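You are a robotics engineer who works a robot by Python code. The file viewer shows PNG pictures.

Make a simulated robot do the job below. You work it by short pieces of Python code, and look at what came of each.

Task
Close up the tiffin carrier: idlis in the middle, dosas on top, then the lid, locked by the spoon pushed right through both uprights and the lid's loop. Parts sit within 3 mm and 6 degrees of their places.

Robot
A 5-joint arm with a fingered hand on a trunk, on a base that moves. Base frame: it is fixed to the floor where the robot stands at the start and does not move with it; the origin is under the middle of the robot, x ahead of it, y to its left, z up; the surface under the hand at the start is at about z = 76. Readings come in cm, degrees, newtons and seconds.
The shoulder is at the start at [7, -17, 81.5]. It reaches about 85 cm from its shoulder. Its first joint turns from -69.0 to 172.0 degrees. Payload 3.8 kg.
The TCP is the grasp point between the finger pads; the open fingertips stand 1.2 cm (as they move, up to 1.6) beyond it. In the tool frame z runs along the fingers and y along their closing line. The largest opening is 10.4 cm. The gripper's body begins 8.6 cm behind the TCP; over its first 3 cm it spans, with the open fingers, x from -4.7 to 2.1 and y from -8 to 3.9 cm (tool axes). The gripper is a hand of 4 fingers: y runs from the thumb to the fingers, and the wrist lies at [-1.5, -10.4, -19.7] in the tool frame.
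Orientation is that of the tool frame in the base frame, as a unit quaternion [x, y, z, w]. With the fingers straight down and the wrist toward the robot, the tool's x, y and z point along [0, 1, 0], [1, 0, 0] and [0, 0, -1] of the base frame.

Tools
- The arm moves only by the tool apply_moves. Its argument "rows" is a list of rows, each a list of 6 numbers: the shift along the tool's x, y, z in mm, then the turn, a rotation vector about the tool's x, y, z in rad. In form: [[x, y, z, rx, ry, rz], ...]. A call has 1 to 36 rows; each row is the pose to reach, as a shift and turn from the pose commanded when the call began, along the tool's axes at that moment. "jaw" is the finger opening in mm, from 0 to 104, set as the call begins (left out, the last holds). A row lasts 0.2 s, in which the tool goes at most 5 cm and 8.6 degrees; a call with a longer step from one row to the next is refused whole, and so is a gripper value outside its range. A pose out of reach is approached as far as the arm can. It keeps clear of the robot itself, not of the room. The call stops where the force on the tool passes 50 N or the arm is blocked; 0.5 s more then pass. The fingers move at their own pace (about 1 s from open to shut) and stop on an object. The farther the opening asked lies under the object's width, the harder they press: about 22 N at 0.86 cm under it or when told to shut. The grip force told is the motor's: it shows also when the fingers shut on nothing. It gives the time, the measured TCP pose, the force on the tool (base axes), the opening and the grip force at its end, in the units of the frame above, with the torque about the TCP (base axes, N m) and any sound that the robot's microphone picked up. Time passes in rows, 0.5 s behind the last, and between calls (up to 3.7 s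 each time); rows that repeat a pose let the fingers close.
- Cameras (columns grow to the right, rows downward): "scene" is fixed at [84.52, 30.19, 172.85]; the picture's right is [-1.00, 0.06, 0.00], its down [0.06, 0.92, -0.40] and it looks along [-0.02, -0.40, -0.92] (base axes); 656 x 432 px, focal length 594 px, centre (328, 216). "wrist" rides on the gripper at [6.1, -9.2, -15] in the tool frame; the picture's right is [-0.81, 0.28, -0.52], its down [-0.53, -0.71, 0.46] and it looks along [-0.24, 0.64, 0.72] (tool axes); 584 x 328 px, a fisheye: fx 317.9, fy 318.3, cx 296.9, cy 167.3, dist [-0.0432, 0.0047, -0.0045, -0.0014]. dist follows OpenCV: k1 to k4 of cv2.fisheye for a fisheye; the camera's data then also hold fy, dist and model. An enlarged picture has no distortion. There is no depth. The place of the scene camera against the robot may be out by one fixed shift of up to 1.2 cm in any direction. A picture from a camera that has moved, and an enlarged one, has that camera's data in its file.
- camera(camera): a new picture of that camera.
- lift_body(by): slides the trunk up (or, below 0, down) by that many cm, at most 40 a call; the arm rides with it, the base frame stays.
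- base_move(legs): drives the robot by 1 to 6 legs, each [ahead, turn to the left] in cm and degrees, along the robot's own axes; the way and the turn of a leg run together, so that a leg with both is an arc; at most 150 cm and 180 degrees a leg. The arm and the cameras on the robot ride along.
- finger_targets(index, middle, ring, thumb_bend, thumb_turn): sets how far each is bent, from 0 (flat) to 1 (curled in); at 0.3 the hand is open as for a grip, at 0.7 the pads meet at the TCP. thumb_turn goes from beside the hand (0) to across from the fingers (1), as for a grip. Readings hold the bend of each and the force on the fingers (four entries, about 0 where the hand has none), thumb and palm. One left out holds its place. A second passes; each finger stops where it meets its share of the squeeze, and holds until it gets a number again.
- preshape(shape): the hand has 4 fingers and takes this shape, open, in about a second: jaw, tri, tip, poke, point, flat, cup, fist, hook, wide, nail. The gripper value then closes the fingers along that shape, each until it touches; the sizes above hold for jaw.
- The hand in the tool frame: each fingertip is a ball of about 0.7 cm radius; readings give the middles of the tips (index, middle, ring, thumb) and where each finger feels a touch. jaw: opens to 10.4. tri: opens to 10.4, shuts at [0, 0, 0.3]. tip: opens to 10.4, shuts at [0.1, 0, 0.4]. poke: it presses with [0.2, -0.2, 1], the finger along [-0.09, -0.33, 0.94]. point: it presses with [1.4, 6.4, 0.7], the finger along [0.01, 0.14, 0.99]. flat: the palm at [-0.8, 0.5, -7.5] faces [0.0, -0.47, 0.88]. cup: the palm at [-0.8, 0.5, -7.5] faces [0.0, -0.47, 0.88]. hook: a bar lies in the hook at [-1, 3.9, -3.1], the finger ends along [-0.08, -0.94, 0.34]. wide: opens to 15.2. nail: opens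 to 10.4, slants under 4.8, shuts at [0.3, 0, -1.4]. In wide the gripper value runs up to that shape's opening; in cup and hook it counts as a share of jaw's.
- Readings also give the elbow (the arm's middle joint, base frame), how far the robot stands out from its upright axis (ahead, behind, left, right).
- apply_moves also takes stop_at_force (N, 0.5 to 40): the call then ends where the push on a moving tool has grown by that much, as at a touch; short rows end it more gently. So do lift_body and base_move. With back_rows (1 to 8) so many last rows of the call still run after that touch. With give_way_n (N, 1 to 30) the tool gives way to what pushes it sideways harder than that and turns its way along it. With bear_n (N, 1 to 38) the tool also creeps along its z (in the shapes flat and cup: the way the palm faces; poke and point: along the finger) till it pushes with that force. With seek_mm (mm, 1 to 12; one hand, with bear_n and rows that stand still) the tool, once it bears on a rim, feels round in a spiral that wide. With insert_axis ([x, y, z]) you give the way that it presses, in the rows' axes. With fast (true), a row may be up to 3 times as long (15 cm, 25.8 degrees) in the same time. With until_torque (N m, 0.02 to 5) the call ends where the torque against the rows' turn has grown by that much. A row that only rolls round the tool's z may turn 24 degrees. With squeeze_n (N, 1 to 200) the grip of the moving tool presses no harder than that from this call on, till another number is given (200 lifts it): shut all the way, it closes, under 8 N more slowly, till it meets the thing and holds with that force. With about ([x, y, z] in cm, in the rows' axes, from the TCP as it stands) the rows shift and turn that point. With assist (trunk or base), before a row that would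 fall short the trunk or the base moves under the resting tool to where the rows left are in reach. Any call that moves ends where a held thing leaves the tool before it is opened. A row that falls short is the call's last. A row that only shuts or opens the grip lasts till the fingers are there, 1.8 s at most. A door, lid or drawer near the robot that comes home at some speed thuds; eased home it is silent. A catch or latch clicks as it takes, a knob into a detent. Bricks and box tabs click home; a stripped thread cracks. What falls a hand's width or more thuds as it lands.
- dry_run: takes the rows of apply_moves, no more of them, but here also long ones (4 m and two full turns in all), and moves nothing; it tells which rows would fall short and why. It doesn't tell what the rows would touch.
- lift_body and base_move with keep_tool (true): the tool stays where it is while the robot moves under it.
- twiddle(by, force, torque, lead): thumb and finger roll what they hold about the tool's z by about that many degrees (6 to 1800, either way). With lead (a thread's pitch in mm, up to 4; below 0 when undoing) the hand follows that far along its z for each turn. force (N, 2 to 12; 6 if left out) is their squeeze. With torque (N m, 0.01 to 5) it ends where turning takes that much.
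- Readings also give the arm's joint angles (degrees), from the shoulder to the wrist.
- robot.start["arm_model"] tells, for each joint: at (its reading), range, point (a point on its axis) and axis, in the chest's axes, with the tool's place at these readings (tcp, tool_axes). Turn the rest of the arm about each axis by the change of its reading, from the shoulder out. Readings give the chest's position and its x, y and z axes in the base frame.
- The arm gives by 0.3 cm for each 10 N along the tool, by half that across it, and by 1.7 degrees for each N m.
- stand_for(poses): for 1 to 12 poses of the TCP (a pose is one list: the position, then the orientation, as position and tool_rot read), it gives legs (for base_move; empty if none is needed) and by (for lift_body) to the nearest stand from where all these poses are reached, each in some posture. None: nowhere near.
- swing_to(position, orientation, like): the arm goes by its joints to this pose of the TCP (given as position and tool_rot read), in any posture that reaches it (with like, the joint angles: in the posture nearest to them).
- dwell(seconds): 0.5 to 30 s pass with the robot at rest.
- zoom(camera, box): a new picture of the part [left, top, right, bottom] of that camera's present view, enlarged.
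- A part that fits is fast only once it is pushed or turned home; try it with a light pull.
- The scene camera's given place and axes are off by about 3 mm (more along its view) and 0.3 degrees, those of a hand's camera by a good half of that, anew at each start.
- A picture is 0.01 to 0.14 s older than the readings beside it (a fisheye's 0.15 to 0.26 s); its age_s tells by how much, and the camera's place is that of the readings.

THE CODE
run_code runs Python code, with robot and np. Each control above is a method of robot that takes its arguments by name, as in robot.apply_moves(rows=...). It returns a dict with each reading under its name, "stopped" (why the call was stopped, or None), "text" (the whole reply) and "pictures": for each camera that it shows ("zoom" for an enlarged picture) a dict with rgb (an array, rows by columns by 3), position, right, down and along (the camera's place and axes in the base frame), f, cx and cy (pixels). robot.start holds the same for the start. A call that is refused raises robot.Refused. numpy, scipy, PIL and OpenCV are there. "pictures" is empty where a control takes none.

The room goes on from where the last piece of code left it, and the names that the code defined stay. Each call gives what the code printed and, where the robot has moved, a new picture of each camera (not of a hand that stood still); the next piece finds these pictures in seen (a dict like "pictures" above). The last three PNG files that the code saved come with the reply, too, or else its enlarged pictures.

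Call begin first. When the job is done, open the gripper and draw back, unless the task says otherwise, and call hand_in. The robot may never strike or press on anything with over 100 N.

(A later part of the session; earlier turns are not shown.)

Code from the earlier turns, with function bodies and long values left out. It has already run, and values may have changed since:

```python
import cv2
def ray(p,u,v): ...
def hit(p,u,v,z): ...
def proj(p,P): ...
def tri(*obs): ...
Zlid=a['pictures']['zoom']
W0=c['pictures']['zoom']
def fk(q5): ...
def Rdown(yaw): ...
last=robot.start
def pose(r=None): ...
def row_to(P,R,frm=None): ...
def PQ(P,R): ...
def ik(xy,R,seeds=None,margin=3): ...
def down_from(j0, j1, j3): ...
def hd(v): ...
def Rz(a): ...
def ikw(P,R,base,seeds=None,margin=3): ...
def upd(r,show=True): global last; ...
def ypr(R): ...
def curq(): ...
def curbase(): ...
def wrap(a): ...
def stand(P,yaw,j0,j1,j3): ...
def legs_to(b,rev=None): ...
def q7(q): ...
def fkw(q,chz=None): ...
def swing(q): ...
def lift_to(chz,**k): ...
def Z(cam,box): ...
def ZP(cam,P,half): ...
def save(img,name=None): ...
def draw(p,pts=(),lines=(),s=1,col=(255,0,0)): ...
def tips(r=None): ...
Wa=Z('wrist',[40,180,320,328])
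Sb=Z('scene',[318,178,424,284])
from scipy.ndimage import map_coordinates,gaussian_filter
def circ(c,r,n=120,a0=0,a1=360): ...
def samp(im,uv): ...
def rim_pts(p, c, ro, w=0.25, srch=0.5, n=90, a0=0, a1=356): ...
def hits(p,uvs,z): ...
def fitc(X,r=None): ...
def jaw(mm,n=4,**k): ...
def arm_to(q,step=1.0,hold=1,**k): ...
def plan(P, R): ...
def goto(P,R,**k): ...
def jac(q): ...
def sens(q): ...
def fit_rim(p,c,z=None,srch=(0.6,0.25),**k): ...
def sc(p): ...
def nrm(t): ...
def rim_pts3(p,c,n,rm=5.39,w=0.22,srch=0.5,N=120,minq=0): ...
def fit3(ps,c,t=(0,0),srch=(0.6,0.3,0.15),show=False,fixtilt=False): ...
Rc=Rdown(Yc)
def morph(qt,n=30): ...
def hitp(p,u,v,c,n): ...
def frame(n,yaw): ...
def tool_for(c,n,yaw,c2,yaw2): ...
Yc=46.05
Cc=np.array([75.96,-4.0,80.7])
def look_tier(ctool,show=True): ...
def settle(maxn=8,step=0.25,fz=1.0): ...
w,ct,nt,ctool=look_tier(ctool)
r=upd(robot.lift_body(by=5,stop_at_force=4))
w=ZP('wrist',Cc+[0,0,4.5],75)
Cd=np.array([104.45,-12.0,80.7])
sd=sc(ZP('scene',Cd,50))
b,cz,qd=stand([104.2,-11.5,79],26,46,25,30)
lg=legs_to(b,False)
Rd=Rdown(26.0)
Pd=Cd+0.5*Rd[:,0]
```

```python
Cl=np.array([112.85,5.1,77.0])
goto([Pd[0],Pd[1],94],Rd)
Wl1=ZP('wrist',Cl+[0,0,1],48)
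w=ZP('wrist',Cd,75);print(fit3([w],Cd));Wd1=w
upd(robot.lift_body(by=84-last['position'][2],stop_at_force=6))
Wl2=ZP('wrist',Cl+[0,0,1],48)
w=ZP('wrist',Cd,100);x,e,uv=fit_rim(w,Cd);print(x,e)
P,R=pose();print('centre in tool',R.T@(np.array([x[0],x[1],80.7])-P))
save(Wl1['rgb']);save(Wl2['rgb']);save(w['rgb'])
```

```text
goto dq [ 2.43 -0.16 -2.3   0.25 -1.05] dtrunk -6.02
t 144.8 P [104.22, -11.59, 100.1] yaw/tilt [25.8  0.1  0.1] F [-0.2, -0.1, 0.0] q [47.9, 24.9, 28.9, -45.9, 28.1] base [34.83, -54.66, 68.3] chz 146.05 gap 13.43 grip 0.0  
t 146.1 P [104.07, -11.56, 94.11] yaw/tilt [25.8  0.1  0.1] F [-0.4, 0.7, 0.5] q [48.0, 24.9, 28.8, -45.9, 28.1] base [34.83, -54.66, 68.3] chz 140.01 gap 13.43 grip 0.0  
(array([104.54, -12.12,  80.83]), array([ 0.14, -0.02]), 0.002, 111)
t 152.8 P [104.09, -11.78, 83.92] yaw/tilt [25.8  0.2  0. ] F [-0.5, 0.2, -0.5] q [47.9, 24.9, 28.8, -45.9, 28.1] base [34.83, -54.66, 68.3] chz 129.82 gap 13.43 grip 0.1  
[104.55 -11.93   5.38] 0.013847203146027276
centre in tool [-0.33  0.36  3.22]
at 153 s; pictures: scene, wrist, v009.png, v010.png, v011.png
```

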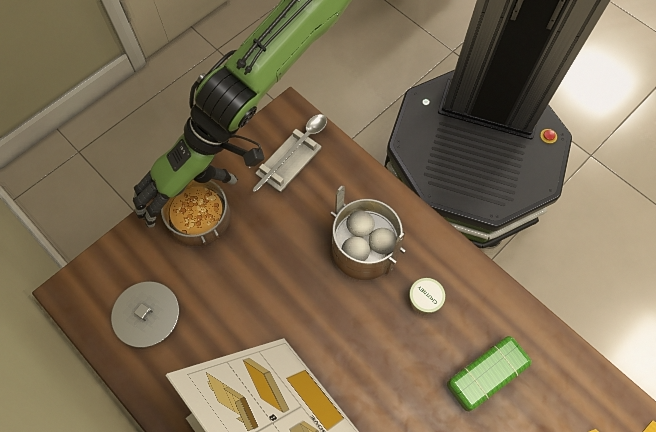

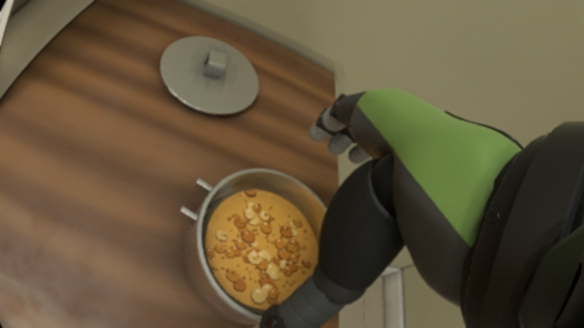

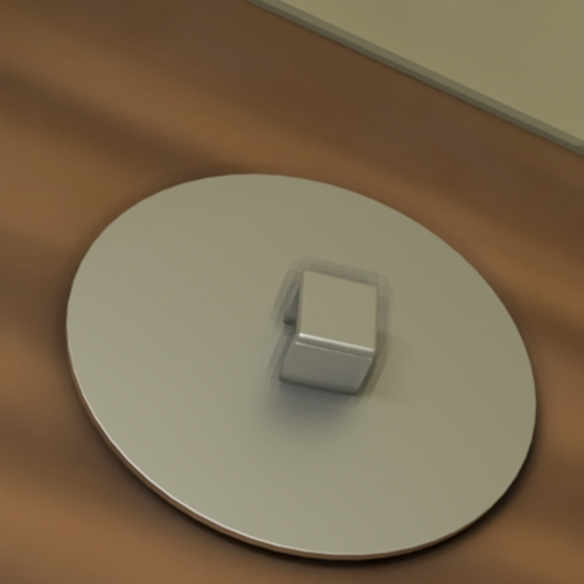

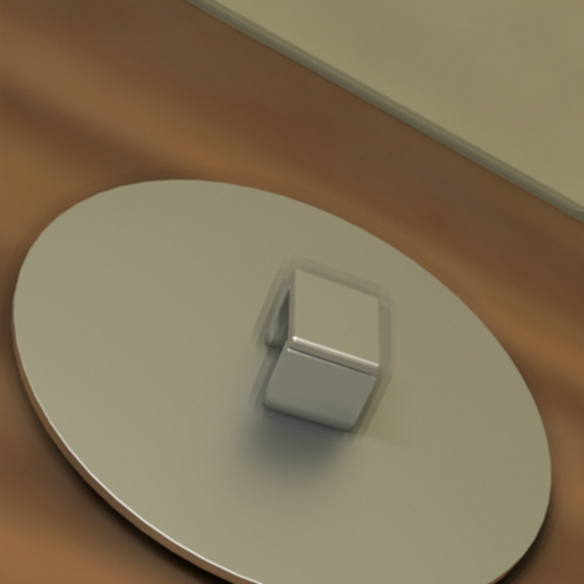

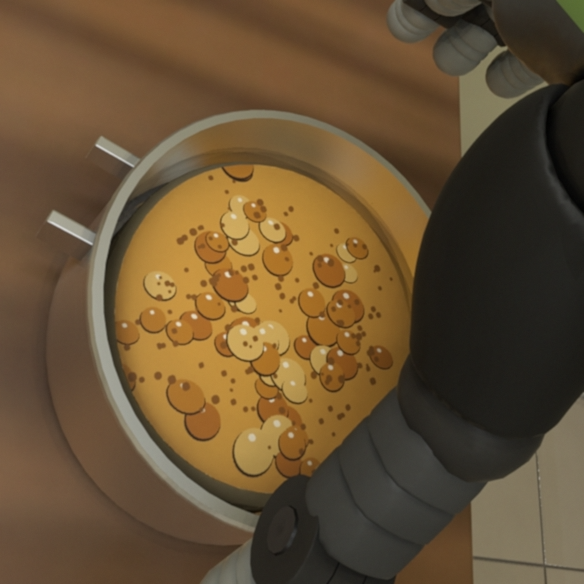

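```python
def camR(p): return np.array([p['right'],p['down'],p['along']]).T
Rct=pose(robot.start)[1].T@camR(robot.start['pictures']['wrist']);pct=np.array([6.1,-9.2,-15.])
def tool_of(p):
    R=camR(p)@Rct.T;return np.array(p['position'])-R@pct,R
def intool(p,X):
    P,R=tool_of(p);return R.T@(np.array(X)-P)
cc=intool(w,[x[0],x[1],80.7]);print(cc,tool_of(w)[0],last['position'])
upd(robot.apply_moves(rows=[[float(cc[0]+.5)*10,float(cc[1]-.05)*10,0,0,0,0]]*2))
r=upd(robot.lift_body(by=79.15-last['position'][2],stop_at_force=5))
w=ZP('wrist',Cd,120);x,e,uv=fit_rim(w,Cd);print(x,e)
cc=intool(w,[x[0],x[1],80.7]);print('centre in tool',cc)
if not r['stopped'] and abs(cc[0]+.5)<.35 and abs(cc[1])<.4:
    jaw(118,4)
    jaw(90,6,squeeze_n=14);print(last['touch'])
    upd(robot.lift_body(by=1.8));upd(robot.dwell(seconds=1));print(last['mean force'],last['finger forces'],last['touch'])
    w,ct,nt,ctool=look_tier([-0.5,0.1,-1.3]);print(intool(w,ct))
```

```text
[-0.64  0.33  3.07] [103.98 -11.5   83.77] [104.09, -11.78, 83.92]
t 153.4 P [104.53, -11.54, 83.96] yaw/tilt [25.8  0.1  0.1] F [0.6, 0.1, -0.3] q [49.3, 25.0, 26.2, -44.4, 27.6] base [34.83, -54.66, 68.3] chz 129.82 gap 13.43 grip 0.0  
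t 157.0 P [104.42, -11.58, 79.21] yaw/tilt [25.8  0.1  0.1] F [0.4, 0.1, 0.9] q [49.1, 25.0, 26.7, -44.7, 27.6] base [34.83, -54.66, 68.3] chz 125.03 gap 13.43 grip 0.1  
[104.51 -12.05   5.4 ] 0.03873168689824924
centre in tool [-0.45 -0.05 -1.68]
t 158.7 P [104.42, -11.6, 79.18] yaw/tilt [25.8  0.1  0.1] F [-0.3, 0.8, -0.1] q [49.1, 25.0, 26.6, -44.7, 27.6] base [34.83, -54.66, 68.3] chz 125.03 gap 11.82 grip 0.0  
   tips [[0.65, 6.63, -0.14], [-1.05, 6.61, -0.03], [-2.87, 6.61, -0.27], [0.03, -6.67, -0.3]] ff [0.0, 0.0, 0.1, 0.1, 0.0, 0.1] bend [0.27, 0.27, 0.26, 0.07, 0.98]
t 160.6 P [104.4, -11.6, 79.23] yaw/tilt [25.8  0.3  0.1] F [-1.0, -0.6, 2.5] q [49.3, 25.0, 26.5, -44.9, 27.6] base [34.83, -54.66, 68.3] chz 125.03 gap 11.16 grip 10.7  
   tips [[0.62, 6.33, 0.0], [-1.16, 5.98, 0.36], [-2.89, 5.77, -0.02], [0.01, -6.02, -0.06]] ff [8.1, 1.2, 0.1, 0.0, 12.0, 0.0] bend [0.28, 0.29, 0.31, 0.38, 0.97]
[[0.69, 5.49, -1.73], [-1.04, 5.53, 0.32], None, [-0.02, -5.35, -1.67]]
t 161.6 P [104.45, -11.7, 80.84] yaw/tilt [25.8  0.3  0.1] F [-0.5, 0.5, -1.5] q [48.8, 25.0, 27.3, -45.2, 27.7] base [34.83, -54.66, 68.3] chz 126.76 gap 10.02 grip 14.2  
t 162.6 P [104.45, -11.54, 80.92] yaw/tilt [25.8  0.2  0. ] F [0.0, 0.1, -2.4] q [48.9, 25.1, 27.3, -45.3, 27.7] base [34.83, -54.66, 68.3] chz 126.76 gap 10.12 grip 14.4  
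[-0.18, -0.06, -2.26] [13.7, 4.2, 1.0, 0.0, 19.9, 0.0] [[0.73, 5.53, -1.73], [-1.0, 5.61, 0.25], [-2.51, 5.22, 0.07], [-0.01, -5.31, -1.43]]
tier [104.93 -11.87  82.22] tilt [-0.1  -1.79] 0.008 49 in tool [-0.5   0.28 -1.3 ] bottom [104.94 -11.72  77.52] err rim [-26.38  14.32  -1.52] err bottom [-26.28  14.43   3.18]
[-0.5   0.46 -1.39]
at 163 s; pictures: scene, wrist, 185_zoom.png, 191_zoom.png
```

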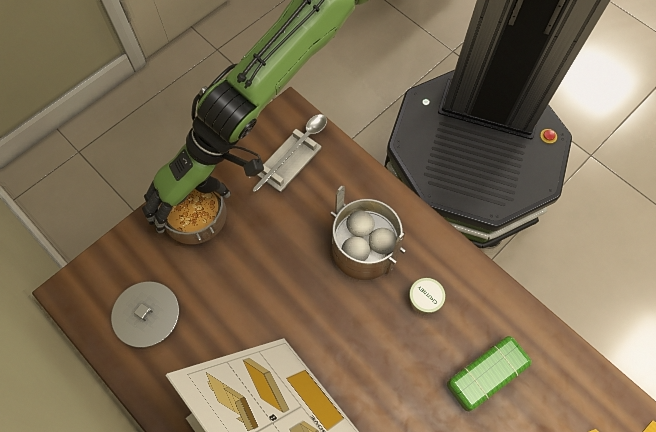

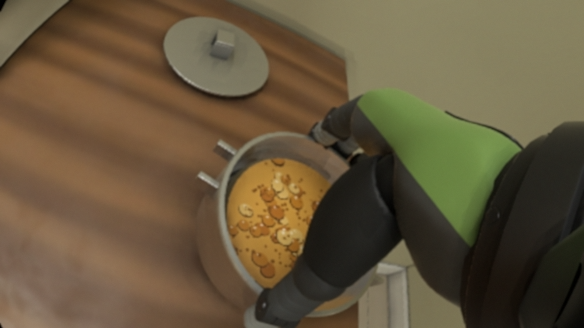

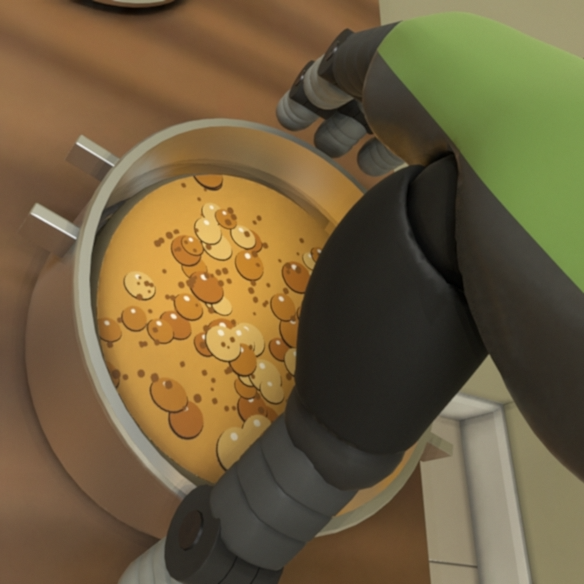

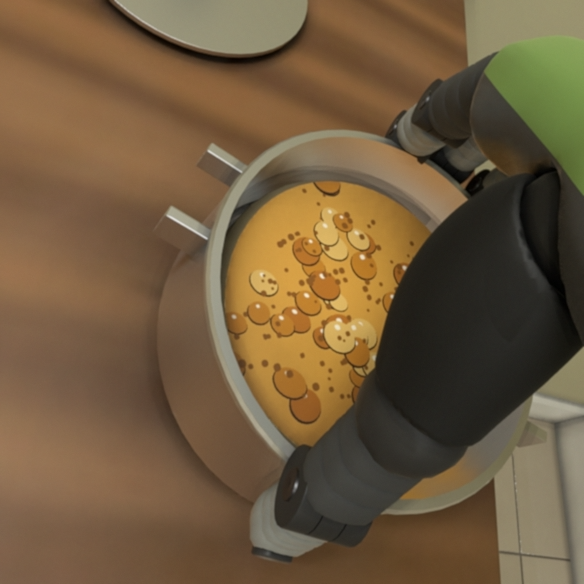

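```python
upd(robot.lift_body(by=19))
print(last['finger forces'],last['touch'])
Pc=Cc+0.47*Rc[:,0]
b,cz,qc=stand([Pc[0],Pc[1],100],Yc,92,29,39);lg=legs_to(b,True);print(b,lg)
upd(robot.base_move(legs=lg[:2]))
morph(qc)
upd(robot.lift_body(by=-38))
upd(robot.base_move(legs=[[0,float(b[2]-curbase()[2])]]))
print(last['finger forces'],last['touch'])
goto([Pc[0],Pc[1],99.5],Rc)
w,ct,nt,ctool=look_tier([-0.5,0.3,-1.3]);print(intool(w,ct))
s=sc(ZP('scene',Cc+[0,0,17],55))
```

```text
t 165.4 P [104.39, -11.66, 99.84] yaw/tilt [25.8  0.3 -0. ] F [0.2, 0.8, -3.1] q [48.7, 25.0, 27.7, -45.4, 27.8] base [34.83, -54.66, 68.3] chz 145.67 gap 10.06 grip 13.6  
[13.9, 4.9, 1.5, 0.0, 21.4, 0.0] [[0.74, 5.51, -1.66], [-1.03, 5.52, 0.3], [-2.49, 5.19, 0.12], [0.0, -5.3, -1.48]]
(np.float64(10.339057882302171), np.float64(-54.29286442880171), np.float64(73.75461346069241)) [[0, -68.55118357936642], [-24.582184430683995, 0], [0, 74.33064297402814]]
t 170.8 P [74.45, -104.57, 99.97] yaw/tilt [-44.2   0.2  -0.1] F [-0.7, 0.1, -2.8] q [48.7, 25.1, 27.9, -45.6, 27.7] base [10.33, -53.66, -2.0] chz 145.64 gap 10.01 grip 13.8  
every row is in reach
t 177.2 P [75.53, -104.65, 146.01] yaw/tilt [-29.8   0.2  -0. ] F [-0.2, 0.2, -1.3] q [92.0, 29.0, 38.6, -93.5, -1.4] base [10.33, -53.66, -2.0] chz 145.78 gap 9.97 grip 14.4  
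t 181.9 P [75.34, -104.61, 107.96] yaw/tilt [-29.8   0.2   0.1] F [-0.2, -0.7, -1.5] q [92.1, 29.0, 38.6, -93.6, -1.5] base [10.33, -53.66, -2.0] chz 107.63 gap 9.97 grip 14.6  
t 185.6 P [76.65, -4.16, 107.92] yaw/tilt [44.8  0.   0.1] F [0.2, -0.6, -2.8] q [92.1, 29.1, 38.5, -93.4, -1.5] base [10.44, -53.29, 72.6] chz 107.69 gap 9.96 grip 13.5  
[13.6, 4.0, 1.7, 0.0, 20.0, 0.1] [[0.64, 5.59, -1.62], [-1.03, 5.61, 0.31], [-2.52, 5.32, 0.06], [-0.01, -5.21, -1.48]]
  goto dq [ 0.71 -0.95  0.53 -1.13 -0.69] dtrunk -9.28
t 186.3 P [75.68, -3.81, 108.75] yaw/tilt [46.2  0.1  0.2] F [-0.7, 1.2, -1.7] q [92.9, 28.1, 38.8, -94.5, -2.0] base [10.44, -53.29, 72.5] chz 107.69 gap 9.96 grip 13.9  
t 187.9 P [75.68, -3.72, 99.62] yaw/tilt [46.1  0.1  0.2] F [0.7, -0.2, -2.2] q [92.8, 28.1, 39.0, -94.7, -1.9] base [10.44, -53.29, 72.5] chz 98.53 gap 9.96 grip 14.0  
tier [ 76.25  -3.86 100.98] tilt [ 0.87 -1.37] 0.007 61 in tool [-0.51  0.29 -1.36] bottom [76.18 -3.75 96.28] err rim [ -0.12   0.3  -20.28] err bottom [  0.01   0.34 -15.58]
[-0.48  0.56 -1.31]
at 188 s; pictures: scene, wrist, 202_zoom.png, 204_zoom.png
```

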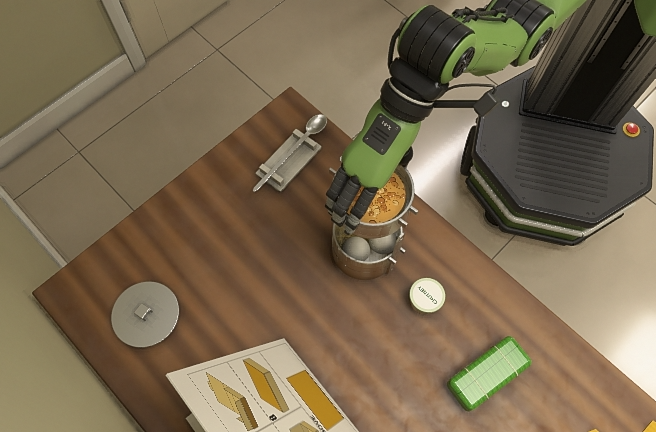

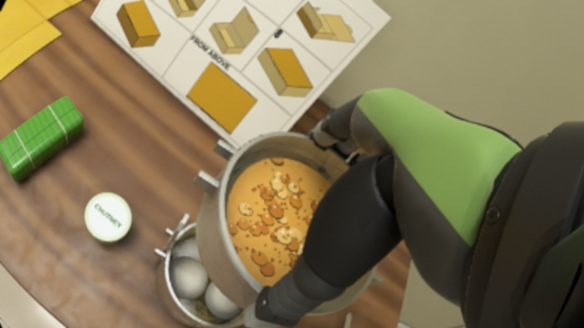

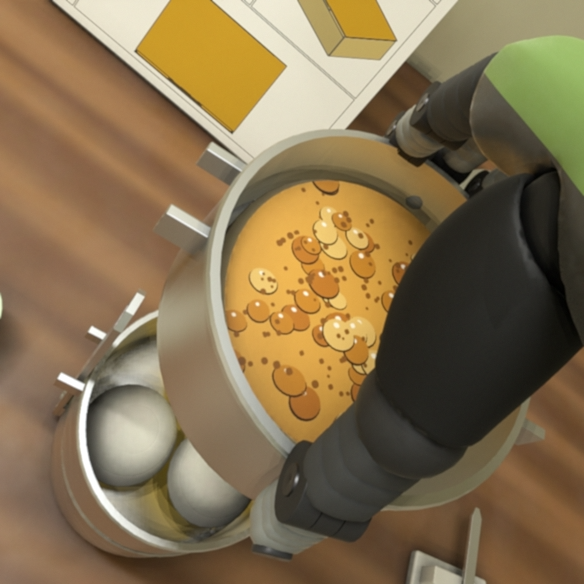

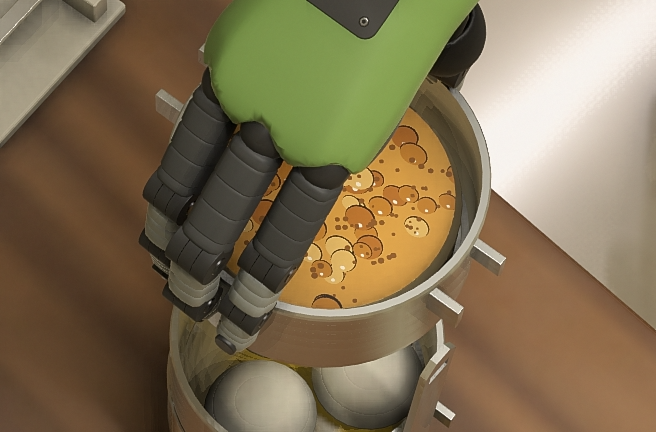

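```python
L=[hitp(w,*q,ct-0.4*nt,nt) for q in [(211,147),(169,210),(543,433)]];h1=hd(ct-(L[0]+L[1])/2)+90;print(L,h1,hd(L[2]-L[1])+90)
L=[hitp(s,*q,ct-0.4*nt,nt) for q in [(159,92),(460,310),(503,259)]];h2=hd(L[0]-L[1])+90;print(L,h2)
print('upright',hit(w,133,304,92.75),'lower rim',fit3([w],Cc+[0,0,4.45],fixtilt=True))
Pt,Rt=tool_for(ct,nt,h2,[Cc[0],Cc[1]-0.03,98.6],Yc);print(Pt,ypr(Rt))
goto(Pt,Rt)
w,ct,nt,ctool=look_tier(ctool)
s=sc(ZP('scene',Cc+[0,0,14],55))
```

```text
[array([ 72.28,   1.48, 100.77]), array([ 70.6 ,  -0.25, 100.75]), array([ 80.18,  -9.17, 100.39])] 47.07107017342571 47.01899985818067
[array([ 81.62,  -7.45, 100.41]), array([ 72.1 ,   1.59, 100.77]), array([ 70.43,  -0.18, 100.75])] 46.49283260158407
upright [71.65 -0.21 92.75] lower rim (array([75.9 , -4.16, 85.33]), array([-0.,  0.]), 0.013, 50)
[75.41 -3.92 97.23] [np.float64(45.654540606117244), np.float64(0.4686377168424556), np.float64(-1.3641962763614643)]
  goto dq [-3.94 -0.02  5.08 -1.83  0.52] dtrunk -0.9
t 189.2 P [75.43, -3.91, 98.06] yaw/tilt [45.9  0.3 -1.6] F [-0.6, 0.3, -2.2] q [88.9, 28.1, 44.0, -96.3, -1.8] base [10.44, -53.29, 72.5] chz 98.53 gap 9.96 grip 14.1  
t 189.9 P [75.56, -3.88, 97.41] yaw/tilt [45.9  0.3 -1.6] F [0.5, 1.0, -2.8] q [88.8, 28.1, 43.9, -96.2, -1.7] base [10.44, -53.29, 72.5] chz 97.77 gap 9.96 grip 14.3  
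tier [76.08 -3.81 98.59] tilt [-0.06  0.07] 0.007 60 in tool [-0.36  0.41 -1.18] bottom [76.09 -3.81 93.89] err rim [  0.04   0.22 -17.89] err bottom [  0.04   0.22 -13.19]
at 190 s; pictures: scene, wrist, 209_zoom.png, 211_zoom.png
```

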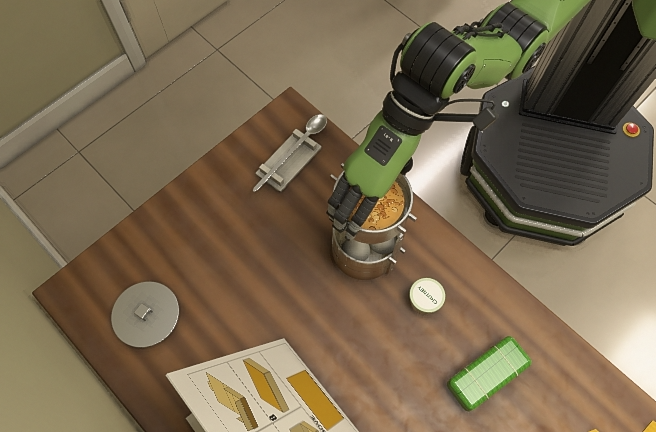

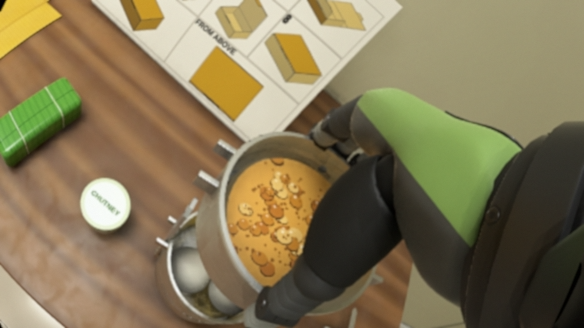

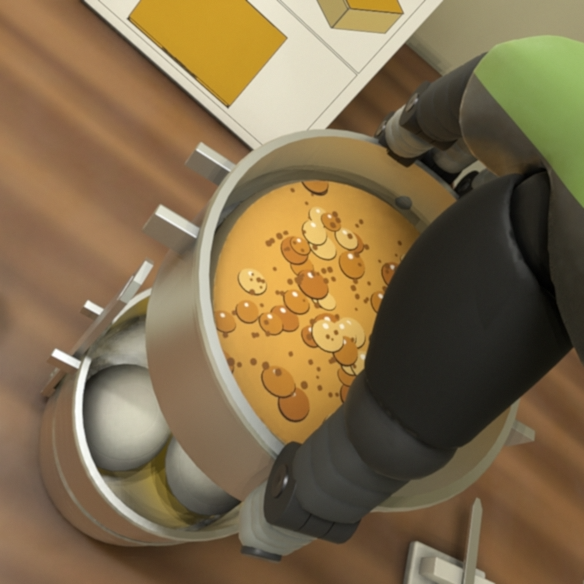

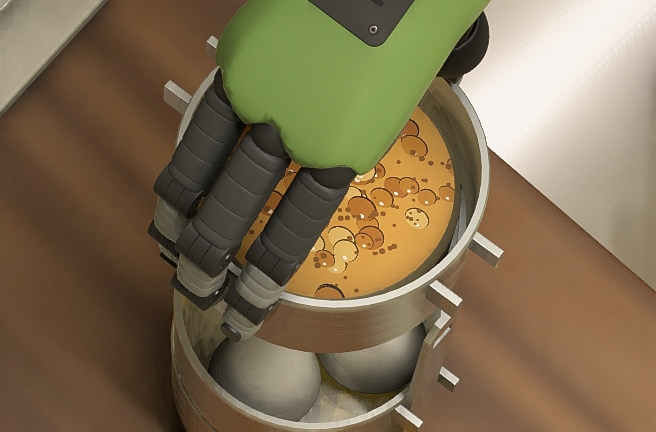

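```python
print('upright',hit(w,142,272,92.75))
upd(robot.apply_moves(rows=[[0,-2.0,0,0,0,0]]*2))
w,ct,nt,ctool=look_tier([-0.5,0.35,-1.3])
r=upd(robot.lift_body(by=-3.7,stop_at_force=3))
w,ct,nt,ctool=look_tier([-0.5,0.35,-1.3])
w2=ZP('wrist',[71.76,-0.03,92.75],55);s=sc(ZP('scene',Cc+[0,0,12],55))
print(last['finger forces'],last['moment'])
```

```text
upright [71.7  -0.05 92.75]
t 191.0 P [75.26, -4.09, 97.32] yaw/tilt [45.9  0.5 -1.7] F [-0.2, -0.7, -2.0] q [88.3, 28.1, 45.1, -97.1, -1.6] base [10.44, -53.29, 72.5] chz 97.77 gap 9.96 grip 14.0  
tier [75.84 -4.05 98.55] tilt [0.15 0.1 ] 0.007 56 in tool [-0.43  0.42 -1.22] bottom [75.83 -4.06 93.85] err rim [  0.05  -0.12 -17.85] err bottom [  0.05  -0.13 -13.15]
t 193.8 P [75.1, -4.14, 93.7] yaw/tilt [45.9  0.5 -1.6] F [1.7, -0.2, -3.1] q [88.6, 28.0, 45.2, -97.3, -1.7] base [10.44, -53.29, 72.5] chz 93.75 gap 9.95 grip 14.4  
tier [75.73 -3.81 94.91] tilt [ 0.12 -0.06] 0.008 59 in tool [-0.26  0.66 -1.21] bottom [75.72 -3.81 90.21] err rim [  0.29  -0.02 -14.21] err bottom [ 0.3  -0.03 -9.51]
[14.0, 4.3, 2.1, 0.0, 20.8, 0.0] [-0.01, 0.02, -0.01]
at 194 s; pictures: scene, wrist, 218_zoom.png, 220_zoom.png, 222_zoom.png
```

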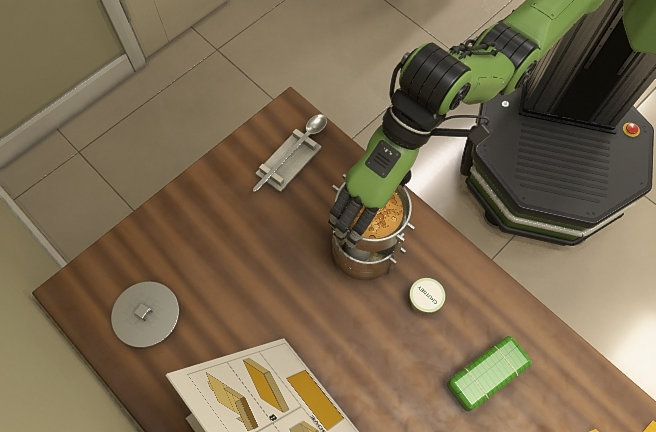

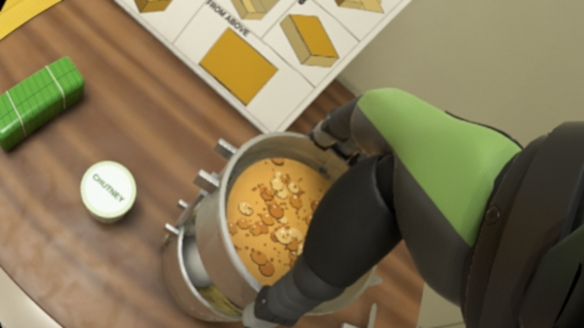

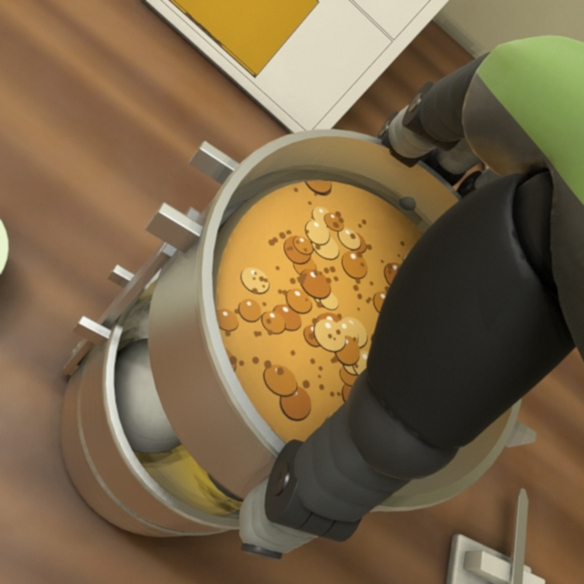

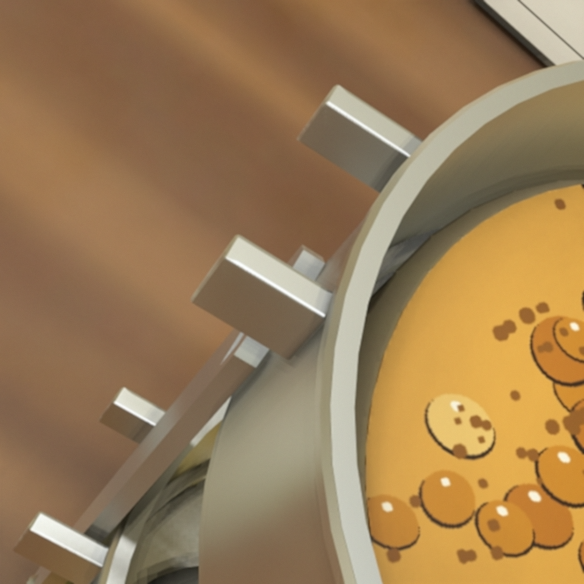

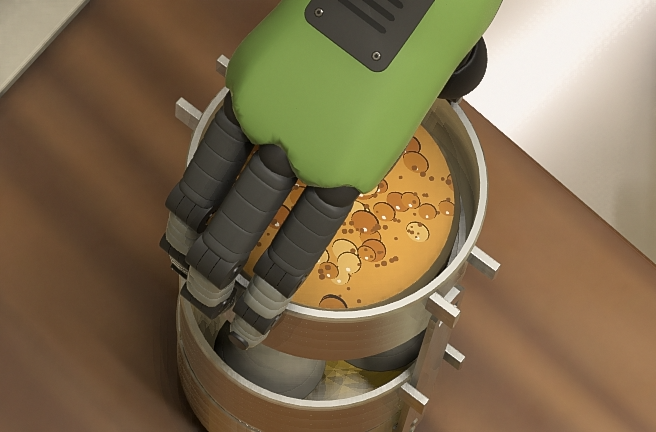

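```python
upd(robot.apply_moves(rows=[[-0.8,0.4,0,0,0,0]]*2))
r=upd(robot.lift_body(by=-4.5,stop_at_force=3))
if not r['stopped']: settle(fz=1.0)
w,ct,nt,ctool=look_tier([-0.5,0.35,-1.3])
s=sc(ZP('scene',Cc+[0,0,7],55))
```

```text
t 194.5 P [75.23, -4.13, 93.64] yaw/tilt [45.9  0.4 -1.7] F [-0.2, 0.2, -2.3] q [88.6, 28.1, 44.9, -97.1, -1.7] base [10.44, -53.29, 72.5] chz 93.75 gap 9.98 grip 14.2  
t 198.0 P [75.34, -4.15, 89.06] yaw/tilt [45.9  0.5 -1.7] F [0.1, -0.4, -2.4] q [88.5, 28.1, 44.9, -97.0, -1.7] base [10.44, -53.29, 72.5] chz 89.31 gap 9.97 grip 13.6  
  z 88.77 chz 89.31 meanF [0.04, 0.16, -2.12] M [0.0, 0.01, 0.03] [14.1, 4.3, 2.0, 0.0, 20.7, 0.0]
  z 88.65 chz 89.08 meanF [-0.01, 0.31, -1.92] M [-0.03, 0.03, 0.0] [13.8, 4.4, 2.0, 0.0, 20.7, 0.0]
  z 88.52 chz 88.37 meanF [1.03, 0.99, 2.36] M [-0.04, 0.03, -0.01] [14.4, 4.5, 2.0, 0.1, 20.7, 0.0]
tier [75.78 -4.05 89.61] tilt [ 0.13 -0.21] 0.005 58 in tool [-0.44  0.38 -1.08] bottom [75.77 -4.03 84.91] err rim [ 0.09 -0.16 -8.91] err bottom [ 0.11 -0.15 -4.21]
at 202 s; pictures: scene, wrist, 233_zoom.png, 235_zoom.png
```

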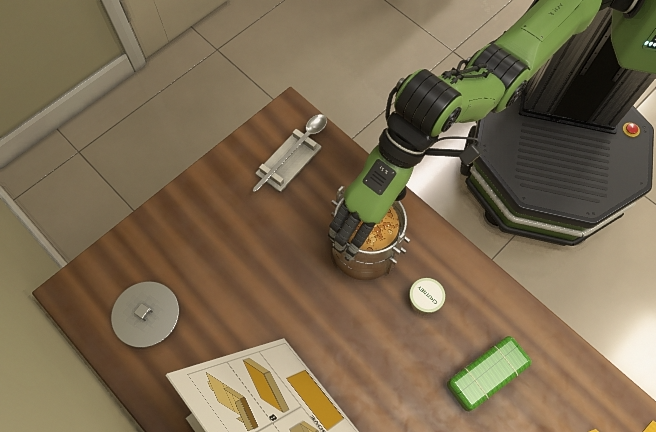

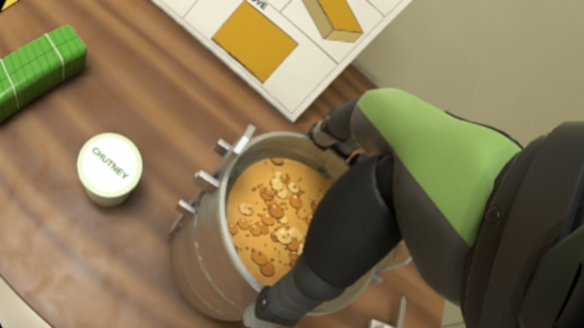

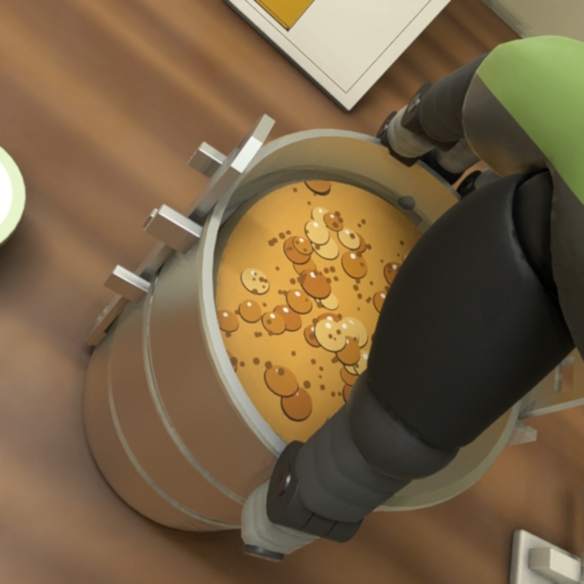

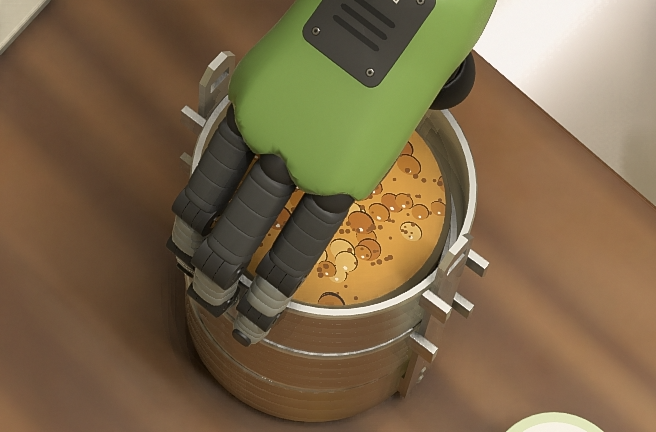

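```python
jaw(135,6)
r=upd(robot.lift_body(by=4,stop_at_force=4))
if not r['stopped']: upd(robot.lift_body(by=8))
Wt1=ZP('wrist',Cc+[0,0,9],100);print(fit3([Wt1],Cc+[0,0,8.9]))
Wt2=ZP('wrist',[80.1,-8.1,91.5],30)
upd(robot.lift_body(by=8))
Wt3=ZP('wrist',Cc+[0,0,9],80);print(fit3([Wt3],Cc+[0,0,8.9]))
St=sc(ZP('scene',Cc+[0,0,8],55));print(fit_rim(St,Cc+[0,0,8.9])[:2],fit3([St,Wt3,Wt1],Cc+[0,0,8.9]))
save(Wt1['rgb']);save(Wt3['rgb']);save(St['rgb'])
```

```text
t 204.8 P [75.26, -4.04, 88.51] yaw/tilt [46.1  0.3 -1.6] F [-0.3, 0.5, -0.1] q [89.0, 28.1, 44.7, -97.1, -1.8] base [10.44, -53.29, 72.5] chz 88.36 gap 13.52 grip 0.0  
   tips [[0.57, 7.42, -0.73], [-1.14, 7.52, -0.64], [-2.73, 7.46, -0.9], [-0.06, -7.54, -0.66]] ff [0.0, 0.0, 0.0, 0.0, 0.0, 0.0] bend [0.21, 0.21, 0.19, 0.0, 1.0]
t 207.9 P [75.42, -4.12, 92.54] yaw/tilt [46.1  0.3 -1.4] F [-1.0, -0.2, -0.1] q [89.4, 28.1, 44.2, -96.9, -2.0] base [10.44, -53.29, 72.5] chz 92.33 gap 13.52 grip 0.0  
t 209.4 P [75.33, -4.12, 100.35] yaw/tilt [46.1  0.4 -1.5] F [-0.4, 0.2, -1.1] q [89.2, 28.1, 44.4, -96.9, -1.9] base [10.44, -53.29, 72.5] chz 100.22 gap 13.52 grip 0.0  
(array([75.87, -4.04, 89.53]), array([ 0.47, -0.24]), 0.008, 108)
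t 210.9 P [75.41, -4.19, 108.36] yaw/tilt [46.1  0.3 -1.6] F [0.5, -0.6, -0.4] q [88.9, 28.1, 44.6, -97.0, -1.8] base [10.44, -53.29, 72.5] chz 108.42 gap 13.52 grip 0.1  
(array([75.72, -4.05, 89.52]), array([ 0.44, -0.15]), 0.008, 119)
(array([75.61, -4.09,  5.39]), np.float64(0.01199730058466475)) (array([75.67, -4.04, 89.71]), array([ 1.03, -0.37]), 0.036, 194)
at 211 s; pictures: scene, wrist, v012.png, v013.png, v014.png
```

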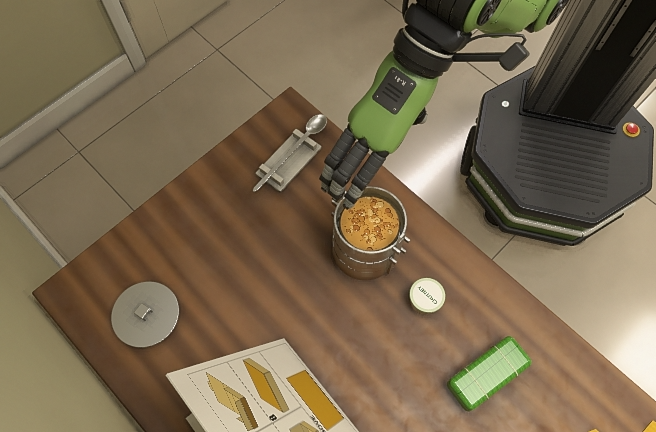

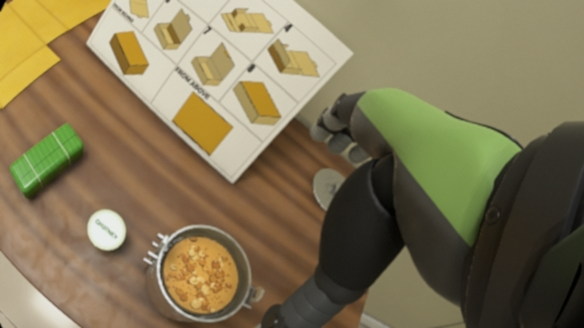

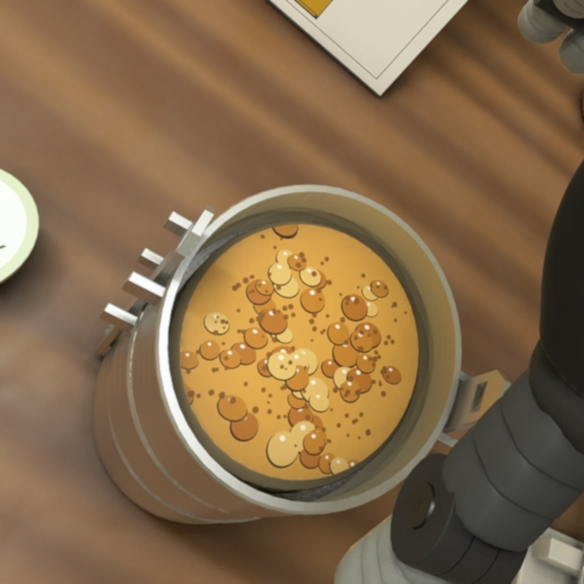

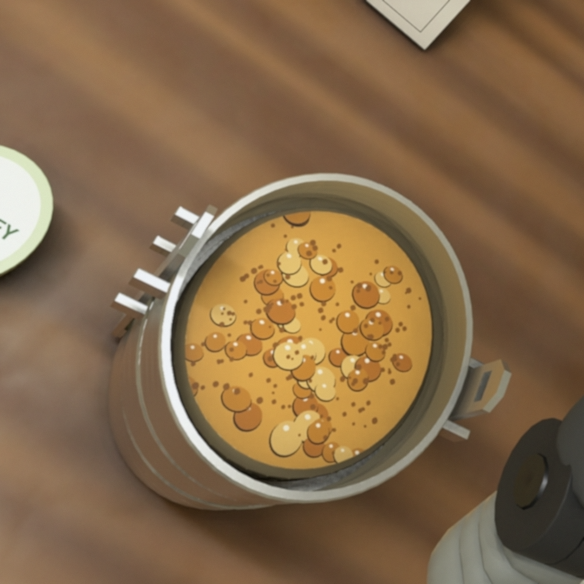

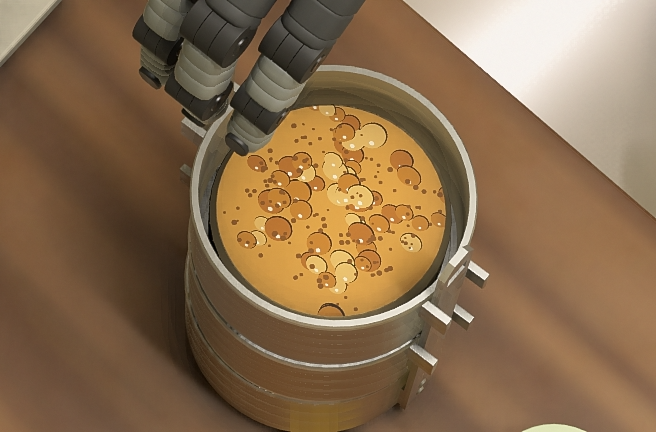

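```python
upd(robot.lift_body(by=16))
St=sc(Z('scene',[318,178,424,284]))
x,e,uv=fit_rim(St,Cc+[0,0,8.87]);print(x,e)
print('base rim before',fit_rim(sc(Sb),Cc)[:2])
print('card corner',tri((Wt1,380,94),(Wt3,424,48),(Wa,325,184),(W0,128,217)))
C0=np.array([75.9,-4.06,0])
im=draw(St,pts=[[80.06,-8.2,92.6],[71.66,-0.09,92.6]],lines=[circ(C0+[0,0,z],5.5,a0=10,a1=130) for z in (76,80.7,85.13,89.57)],s=2)
save(im[:, 280:1060]);save(cv2.resize(St['rgb'],None,fx=2,fy=2,interpolation=cv2.INTER_CUBIC)[:,280:1060])
```

```text
t 213.2 P [75.27, -3.96, 124.39] yaw/tilt [46.1  0.3 -1.6] F [-0.5, 0.3, -0.6] q [88.9, 28.1, 44.6, -97.0, -1.8] base [10.44, -53.29, 72.5] chz 124.42 gap 13.52 grip 0.1  
[75.61 -4.1   5.39] 0.0061369627915563996
base rim before (array([75.9 , -4.06,  5.38]), np.float64(0.009390915666956268))
card corner (array([90.03, 10.38, 76.48]), [0.06, 0.19, 0.22, 0.27])
at 213 s; pictures: scene, wrist, v015.png, v016.png
```

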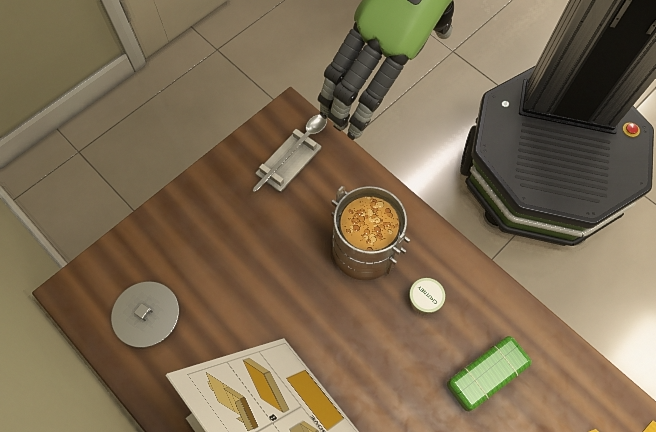

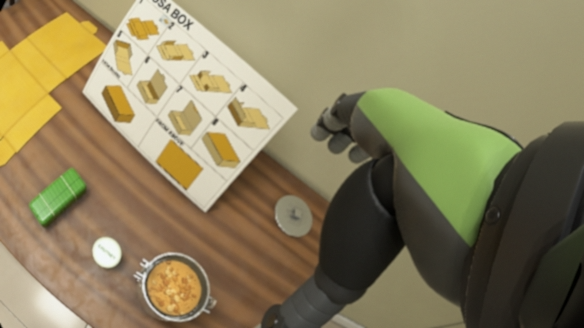

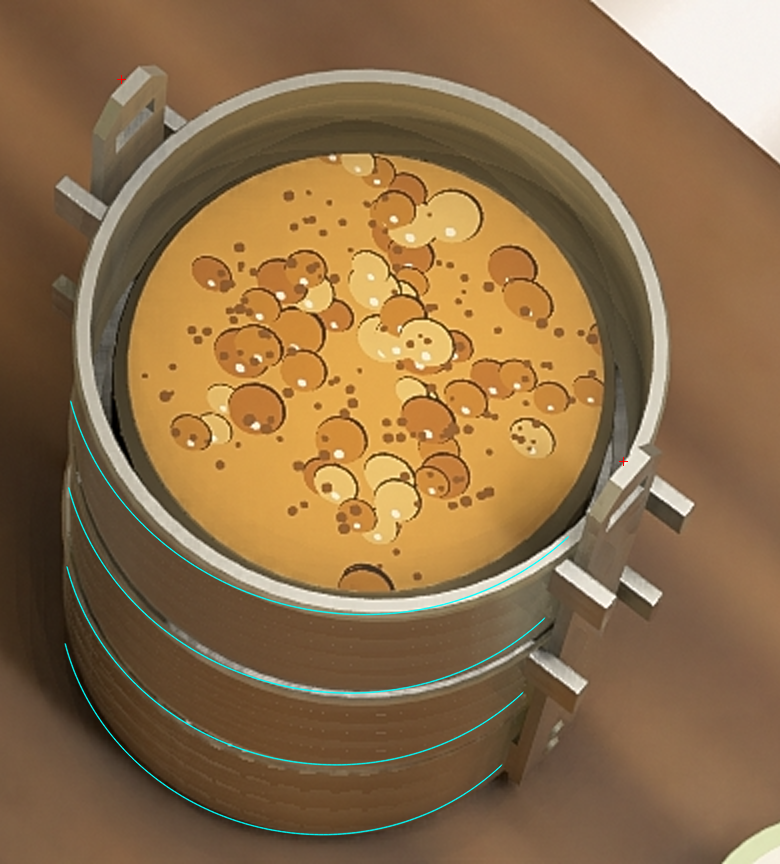

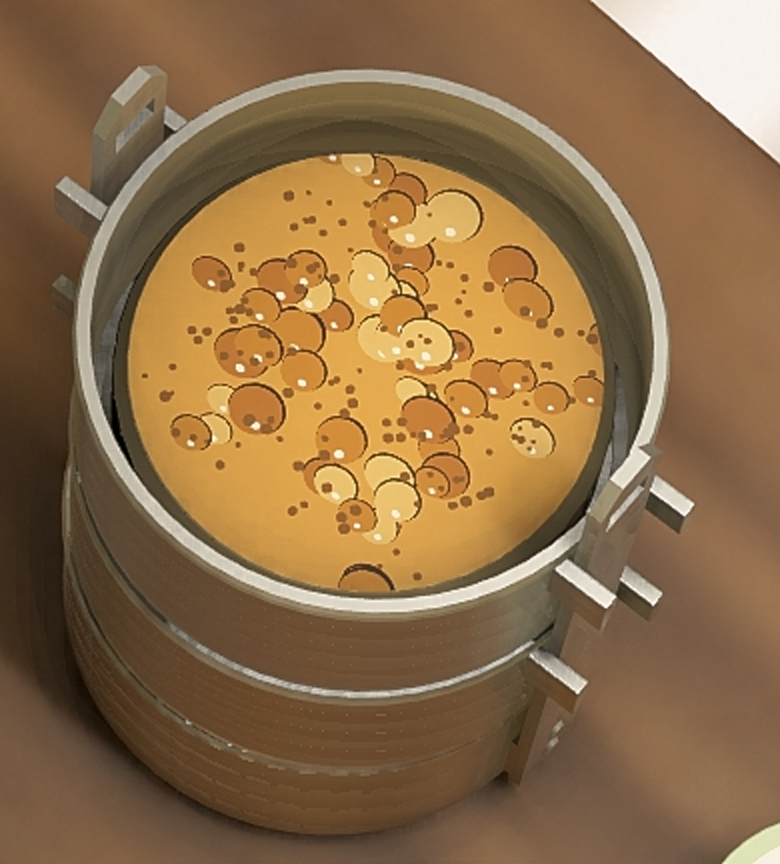

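```python
Zl=sc(Z('scene',[105,275,190,355]))
Zls=sc(Zlid)
K=[tri((Wl1,*a),(Wl2,*b),(Zls,*c)) for a,b,c in [((298,334),(292,339),(328,182)),((374,350),(378,367),(285,152)),((377,285),(379,294),(242,203)),((303,271),(295,269),(285,234))]]
for k in K: print(k)
K=np.array([k[0] for k in K]);print(K.mean(0),np.linalg.norm(K[0]-K[1]),np.linalg.norm(K[1]-K[2]),hd(K[3]-K[0]+K[2]-K[1]))
print('feet',tri((Wl1,279,378),(Wl2,263,406),(Zls,345,199)),tri((Wl1,357,394),(Wl2,352,431)))
def edge_pts(p,c,r,srch=0.4,N=90):
    im=gaussian_filter(p['rgb'].astype(float),(0.7,0.7,0));out=[];H,W=im.shape[:2];rs=np.arange(-srch,srch,0.01)
    for a in np.linspace(0,2*np.pi,N,endpoint=False):
        uv=proj(p,np.array(c)+np.outer(r+rs,[np.cos(a),np.sin(a),0]))
        if uv.min()<1 or uv[:,0].max()>W-1 or uv[:,1].max()>H-1: continue
        col=samp(im,uv);g=-np.gradient(col[:,2]+0.5*col[:,1]);out.append(uv[np.argmax(g)])
    return np.array(out)
for z in (76.5,76.8,77.1):
    print(z,[fitc(hits(p,edge_pts(p,[112.85,5.1,z],5.5,0.6),z))[0] for p in (Wl1,Wl2,Zls,Zl)])
Su=sc(Z('scene',[322,178,362,218]));Sn=sc(Z('scene',[382,222,422,262]))
save(Su['rgb']);save(Sn['rgb']);save(Wt2['rgb'])
```

```text
(array([111.61,   4.75,  78.44]), [0.06, 0.05, 0.02])
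(array([112.97,   3.74,  78.44]), [0.08, 0.06, 0.03])
(array([114.12,   5.25,  78.54]), [0.07, 0.05, 0.02])
(array([112.79,   6.26,  78.42]), [0.04, 0.04, 0.0])
[112.87   5.    78.46] 1.6982941563542884 1.906393722400293 52.43647993809459
feet (array([111.63,   4.78,  76.52]), [0.06, 0.04, 0.02]) (array([113.19,   3.76,  76.4 ]), [0.05, 0.05])
76.5 [array([112.96,   4.96,   5.53]), array([112.86,   5.02,   5.49]), array([112.92,   5.  ,   5.52]), array([112.92,   5.  ,   5.52])]
76.8 [array([112.77,   4.82,   5.48]), array([112.59,   4.82,   5.42]), array([112.84,   5.08,   5.5 ]), array([112.83,   5.08,   5.5 ])]
77.1 [array([112.59,   4.68,   5.43]), array([112.33,   4.62,   5.35]), array([112.74,   5.16,   5.48]), array([112.75,   5.16,   5.48])]
at 213 s; pictures: v017.png, v018.png, v019.png
```

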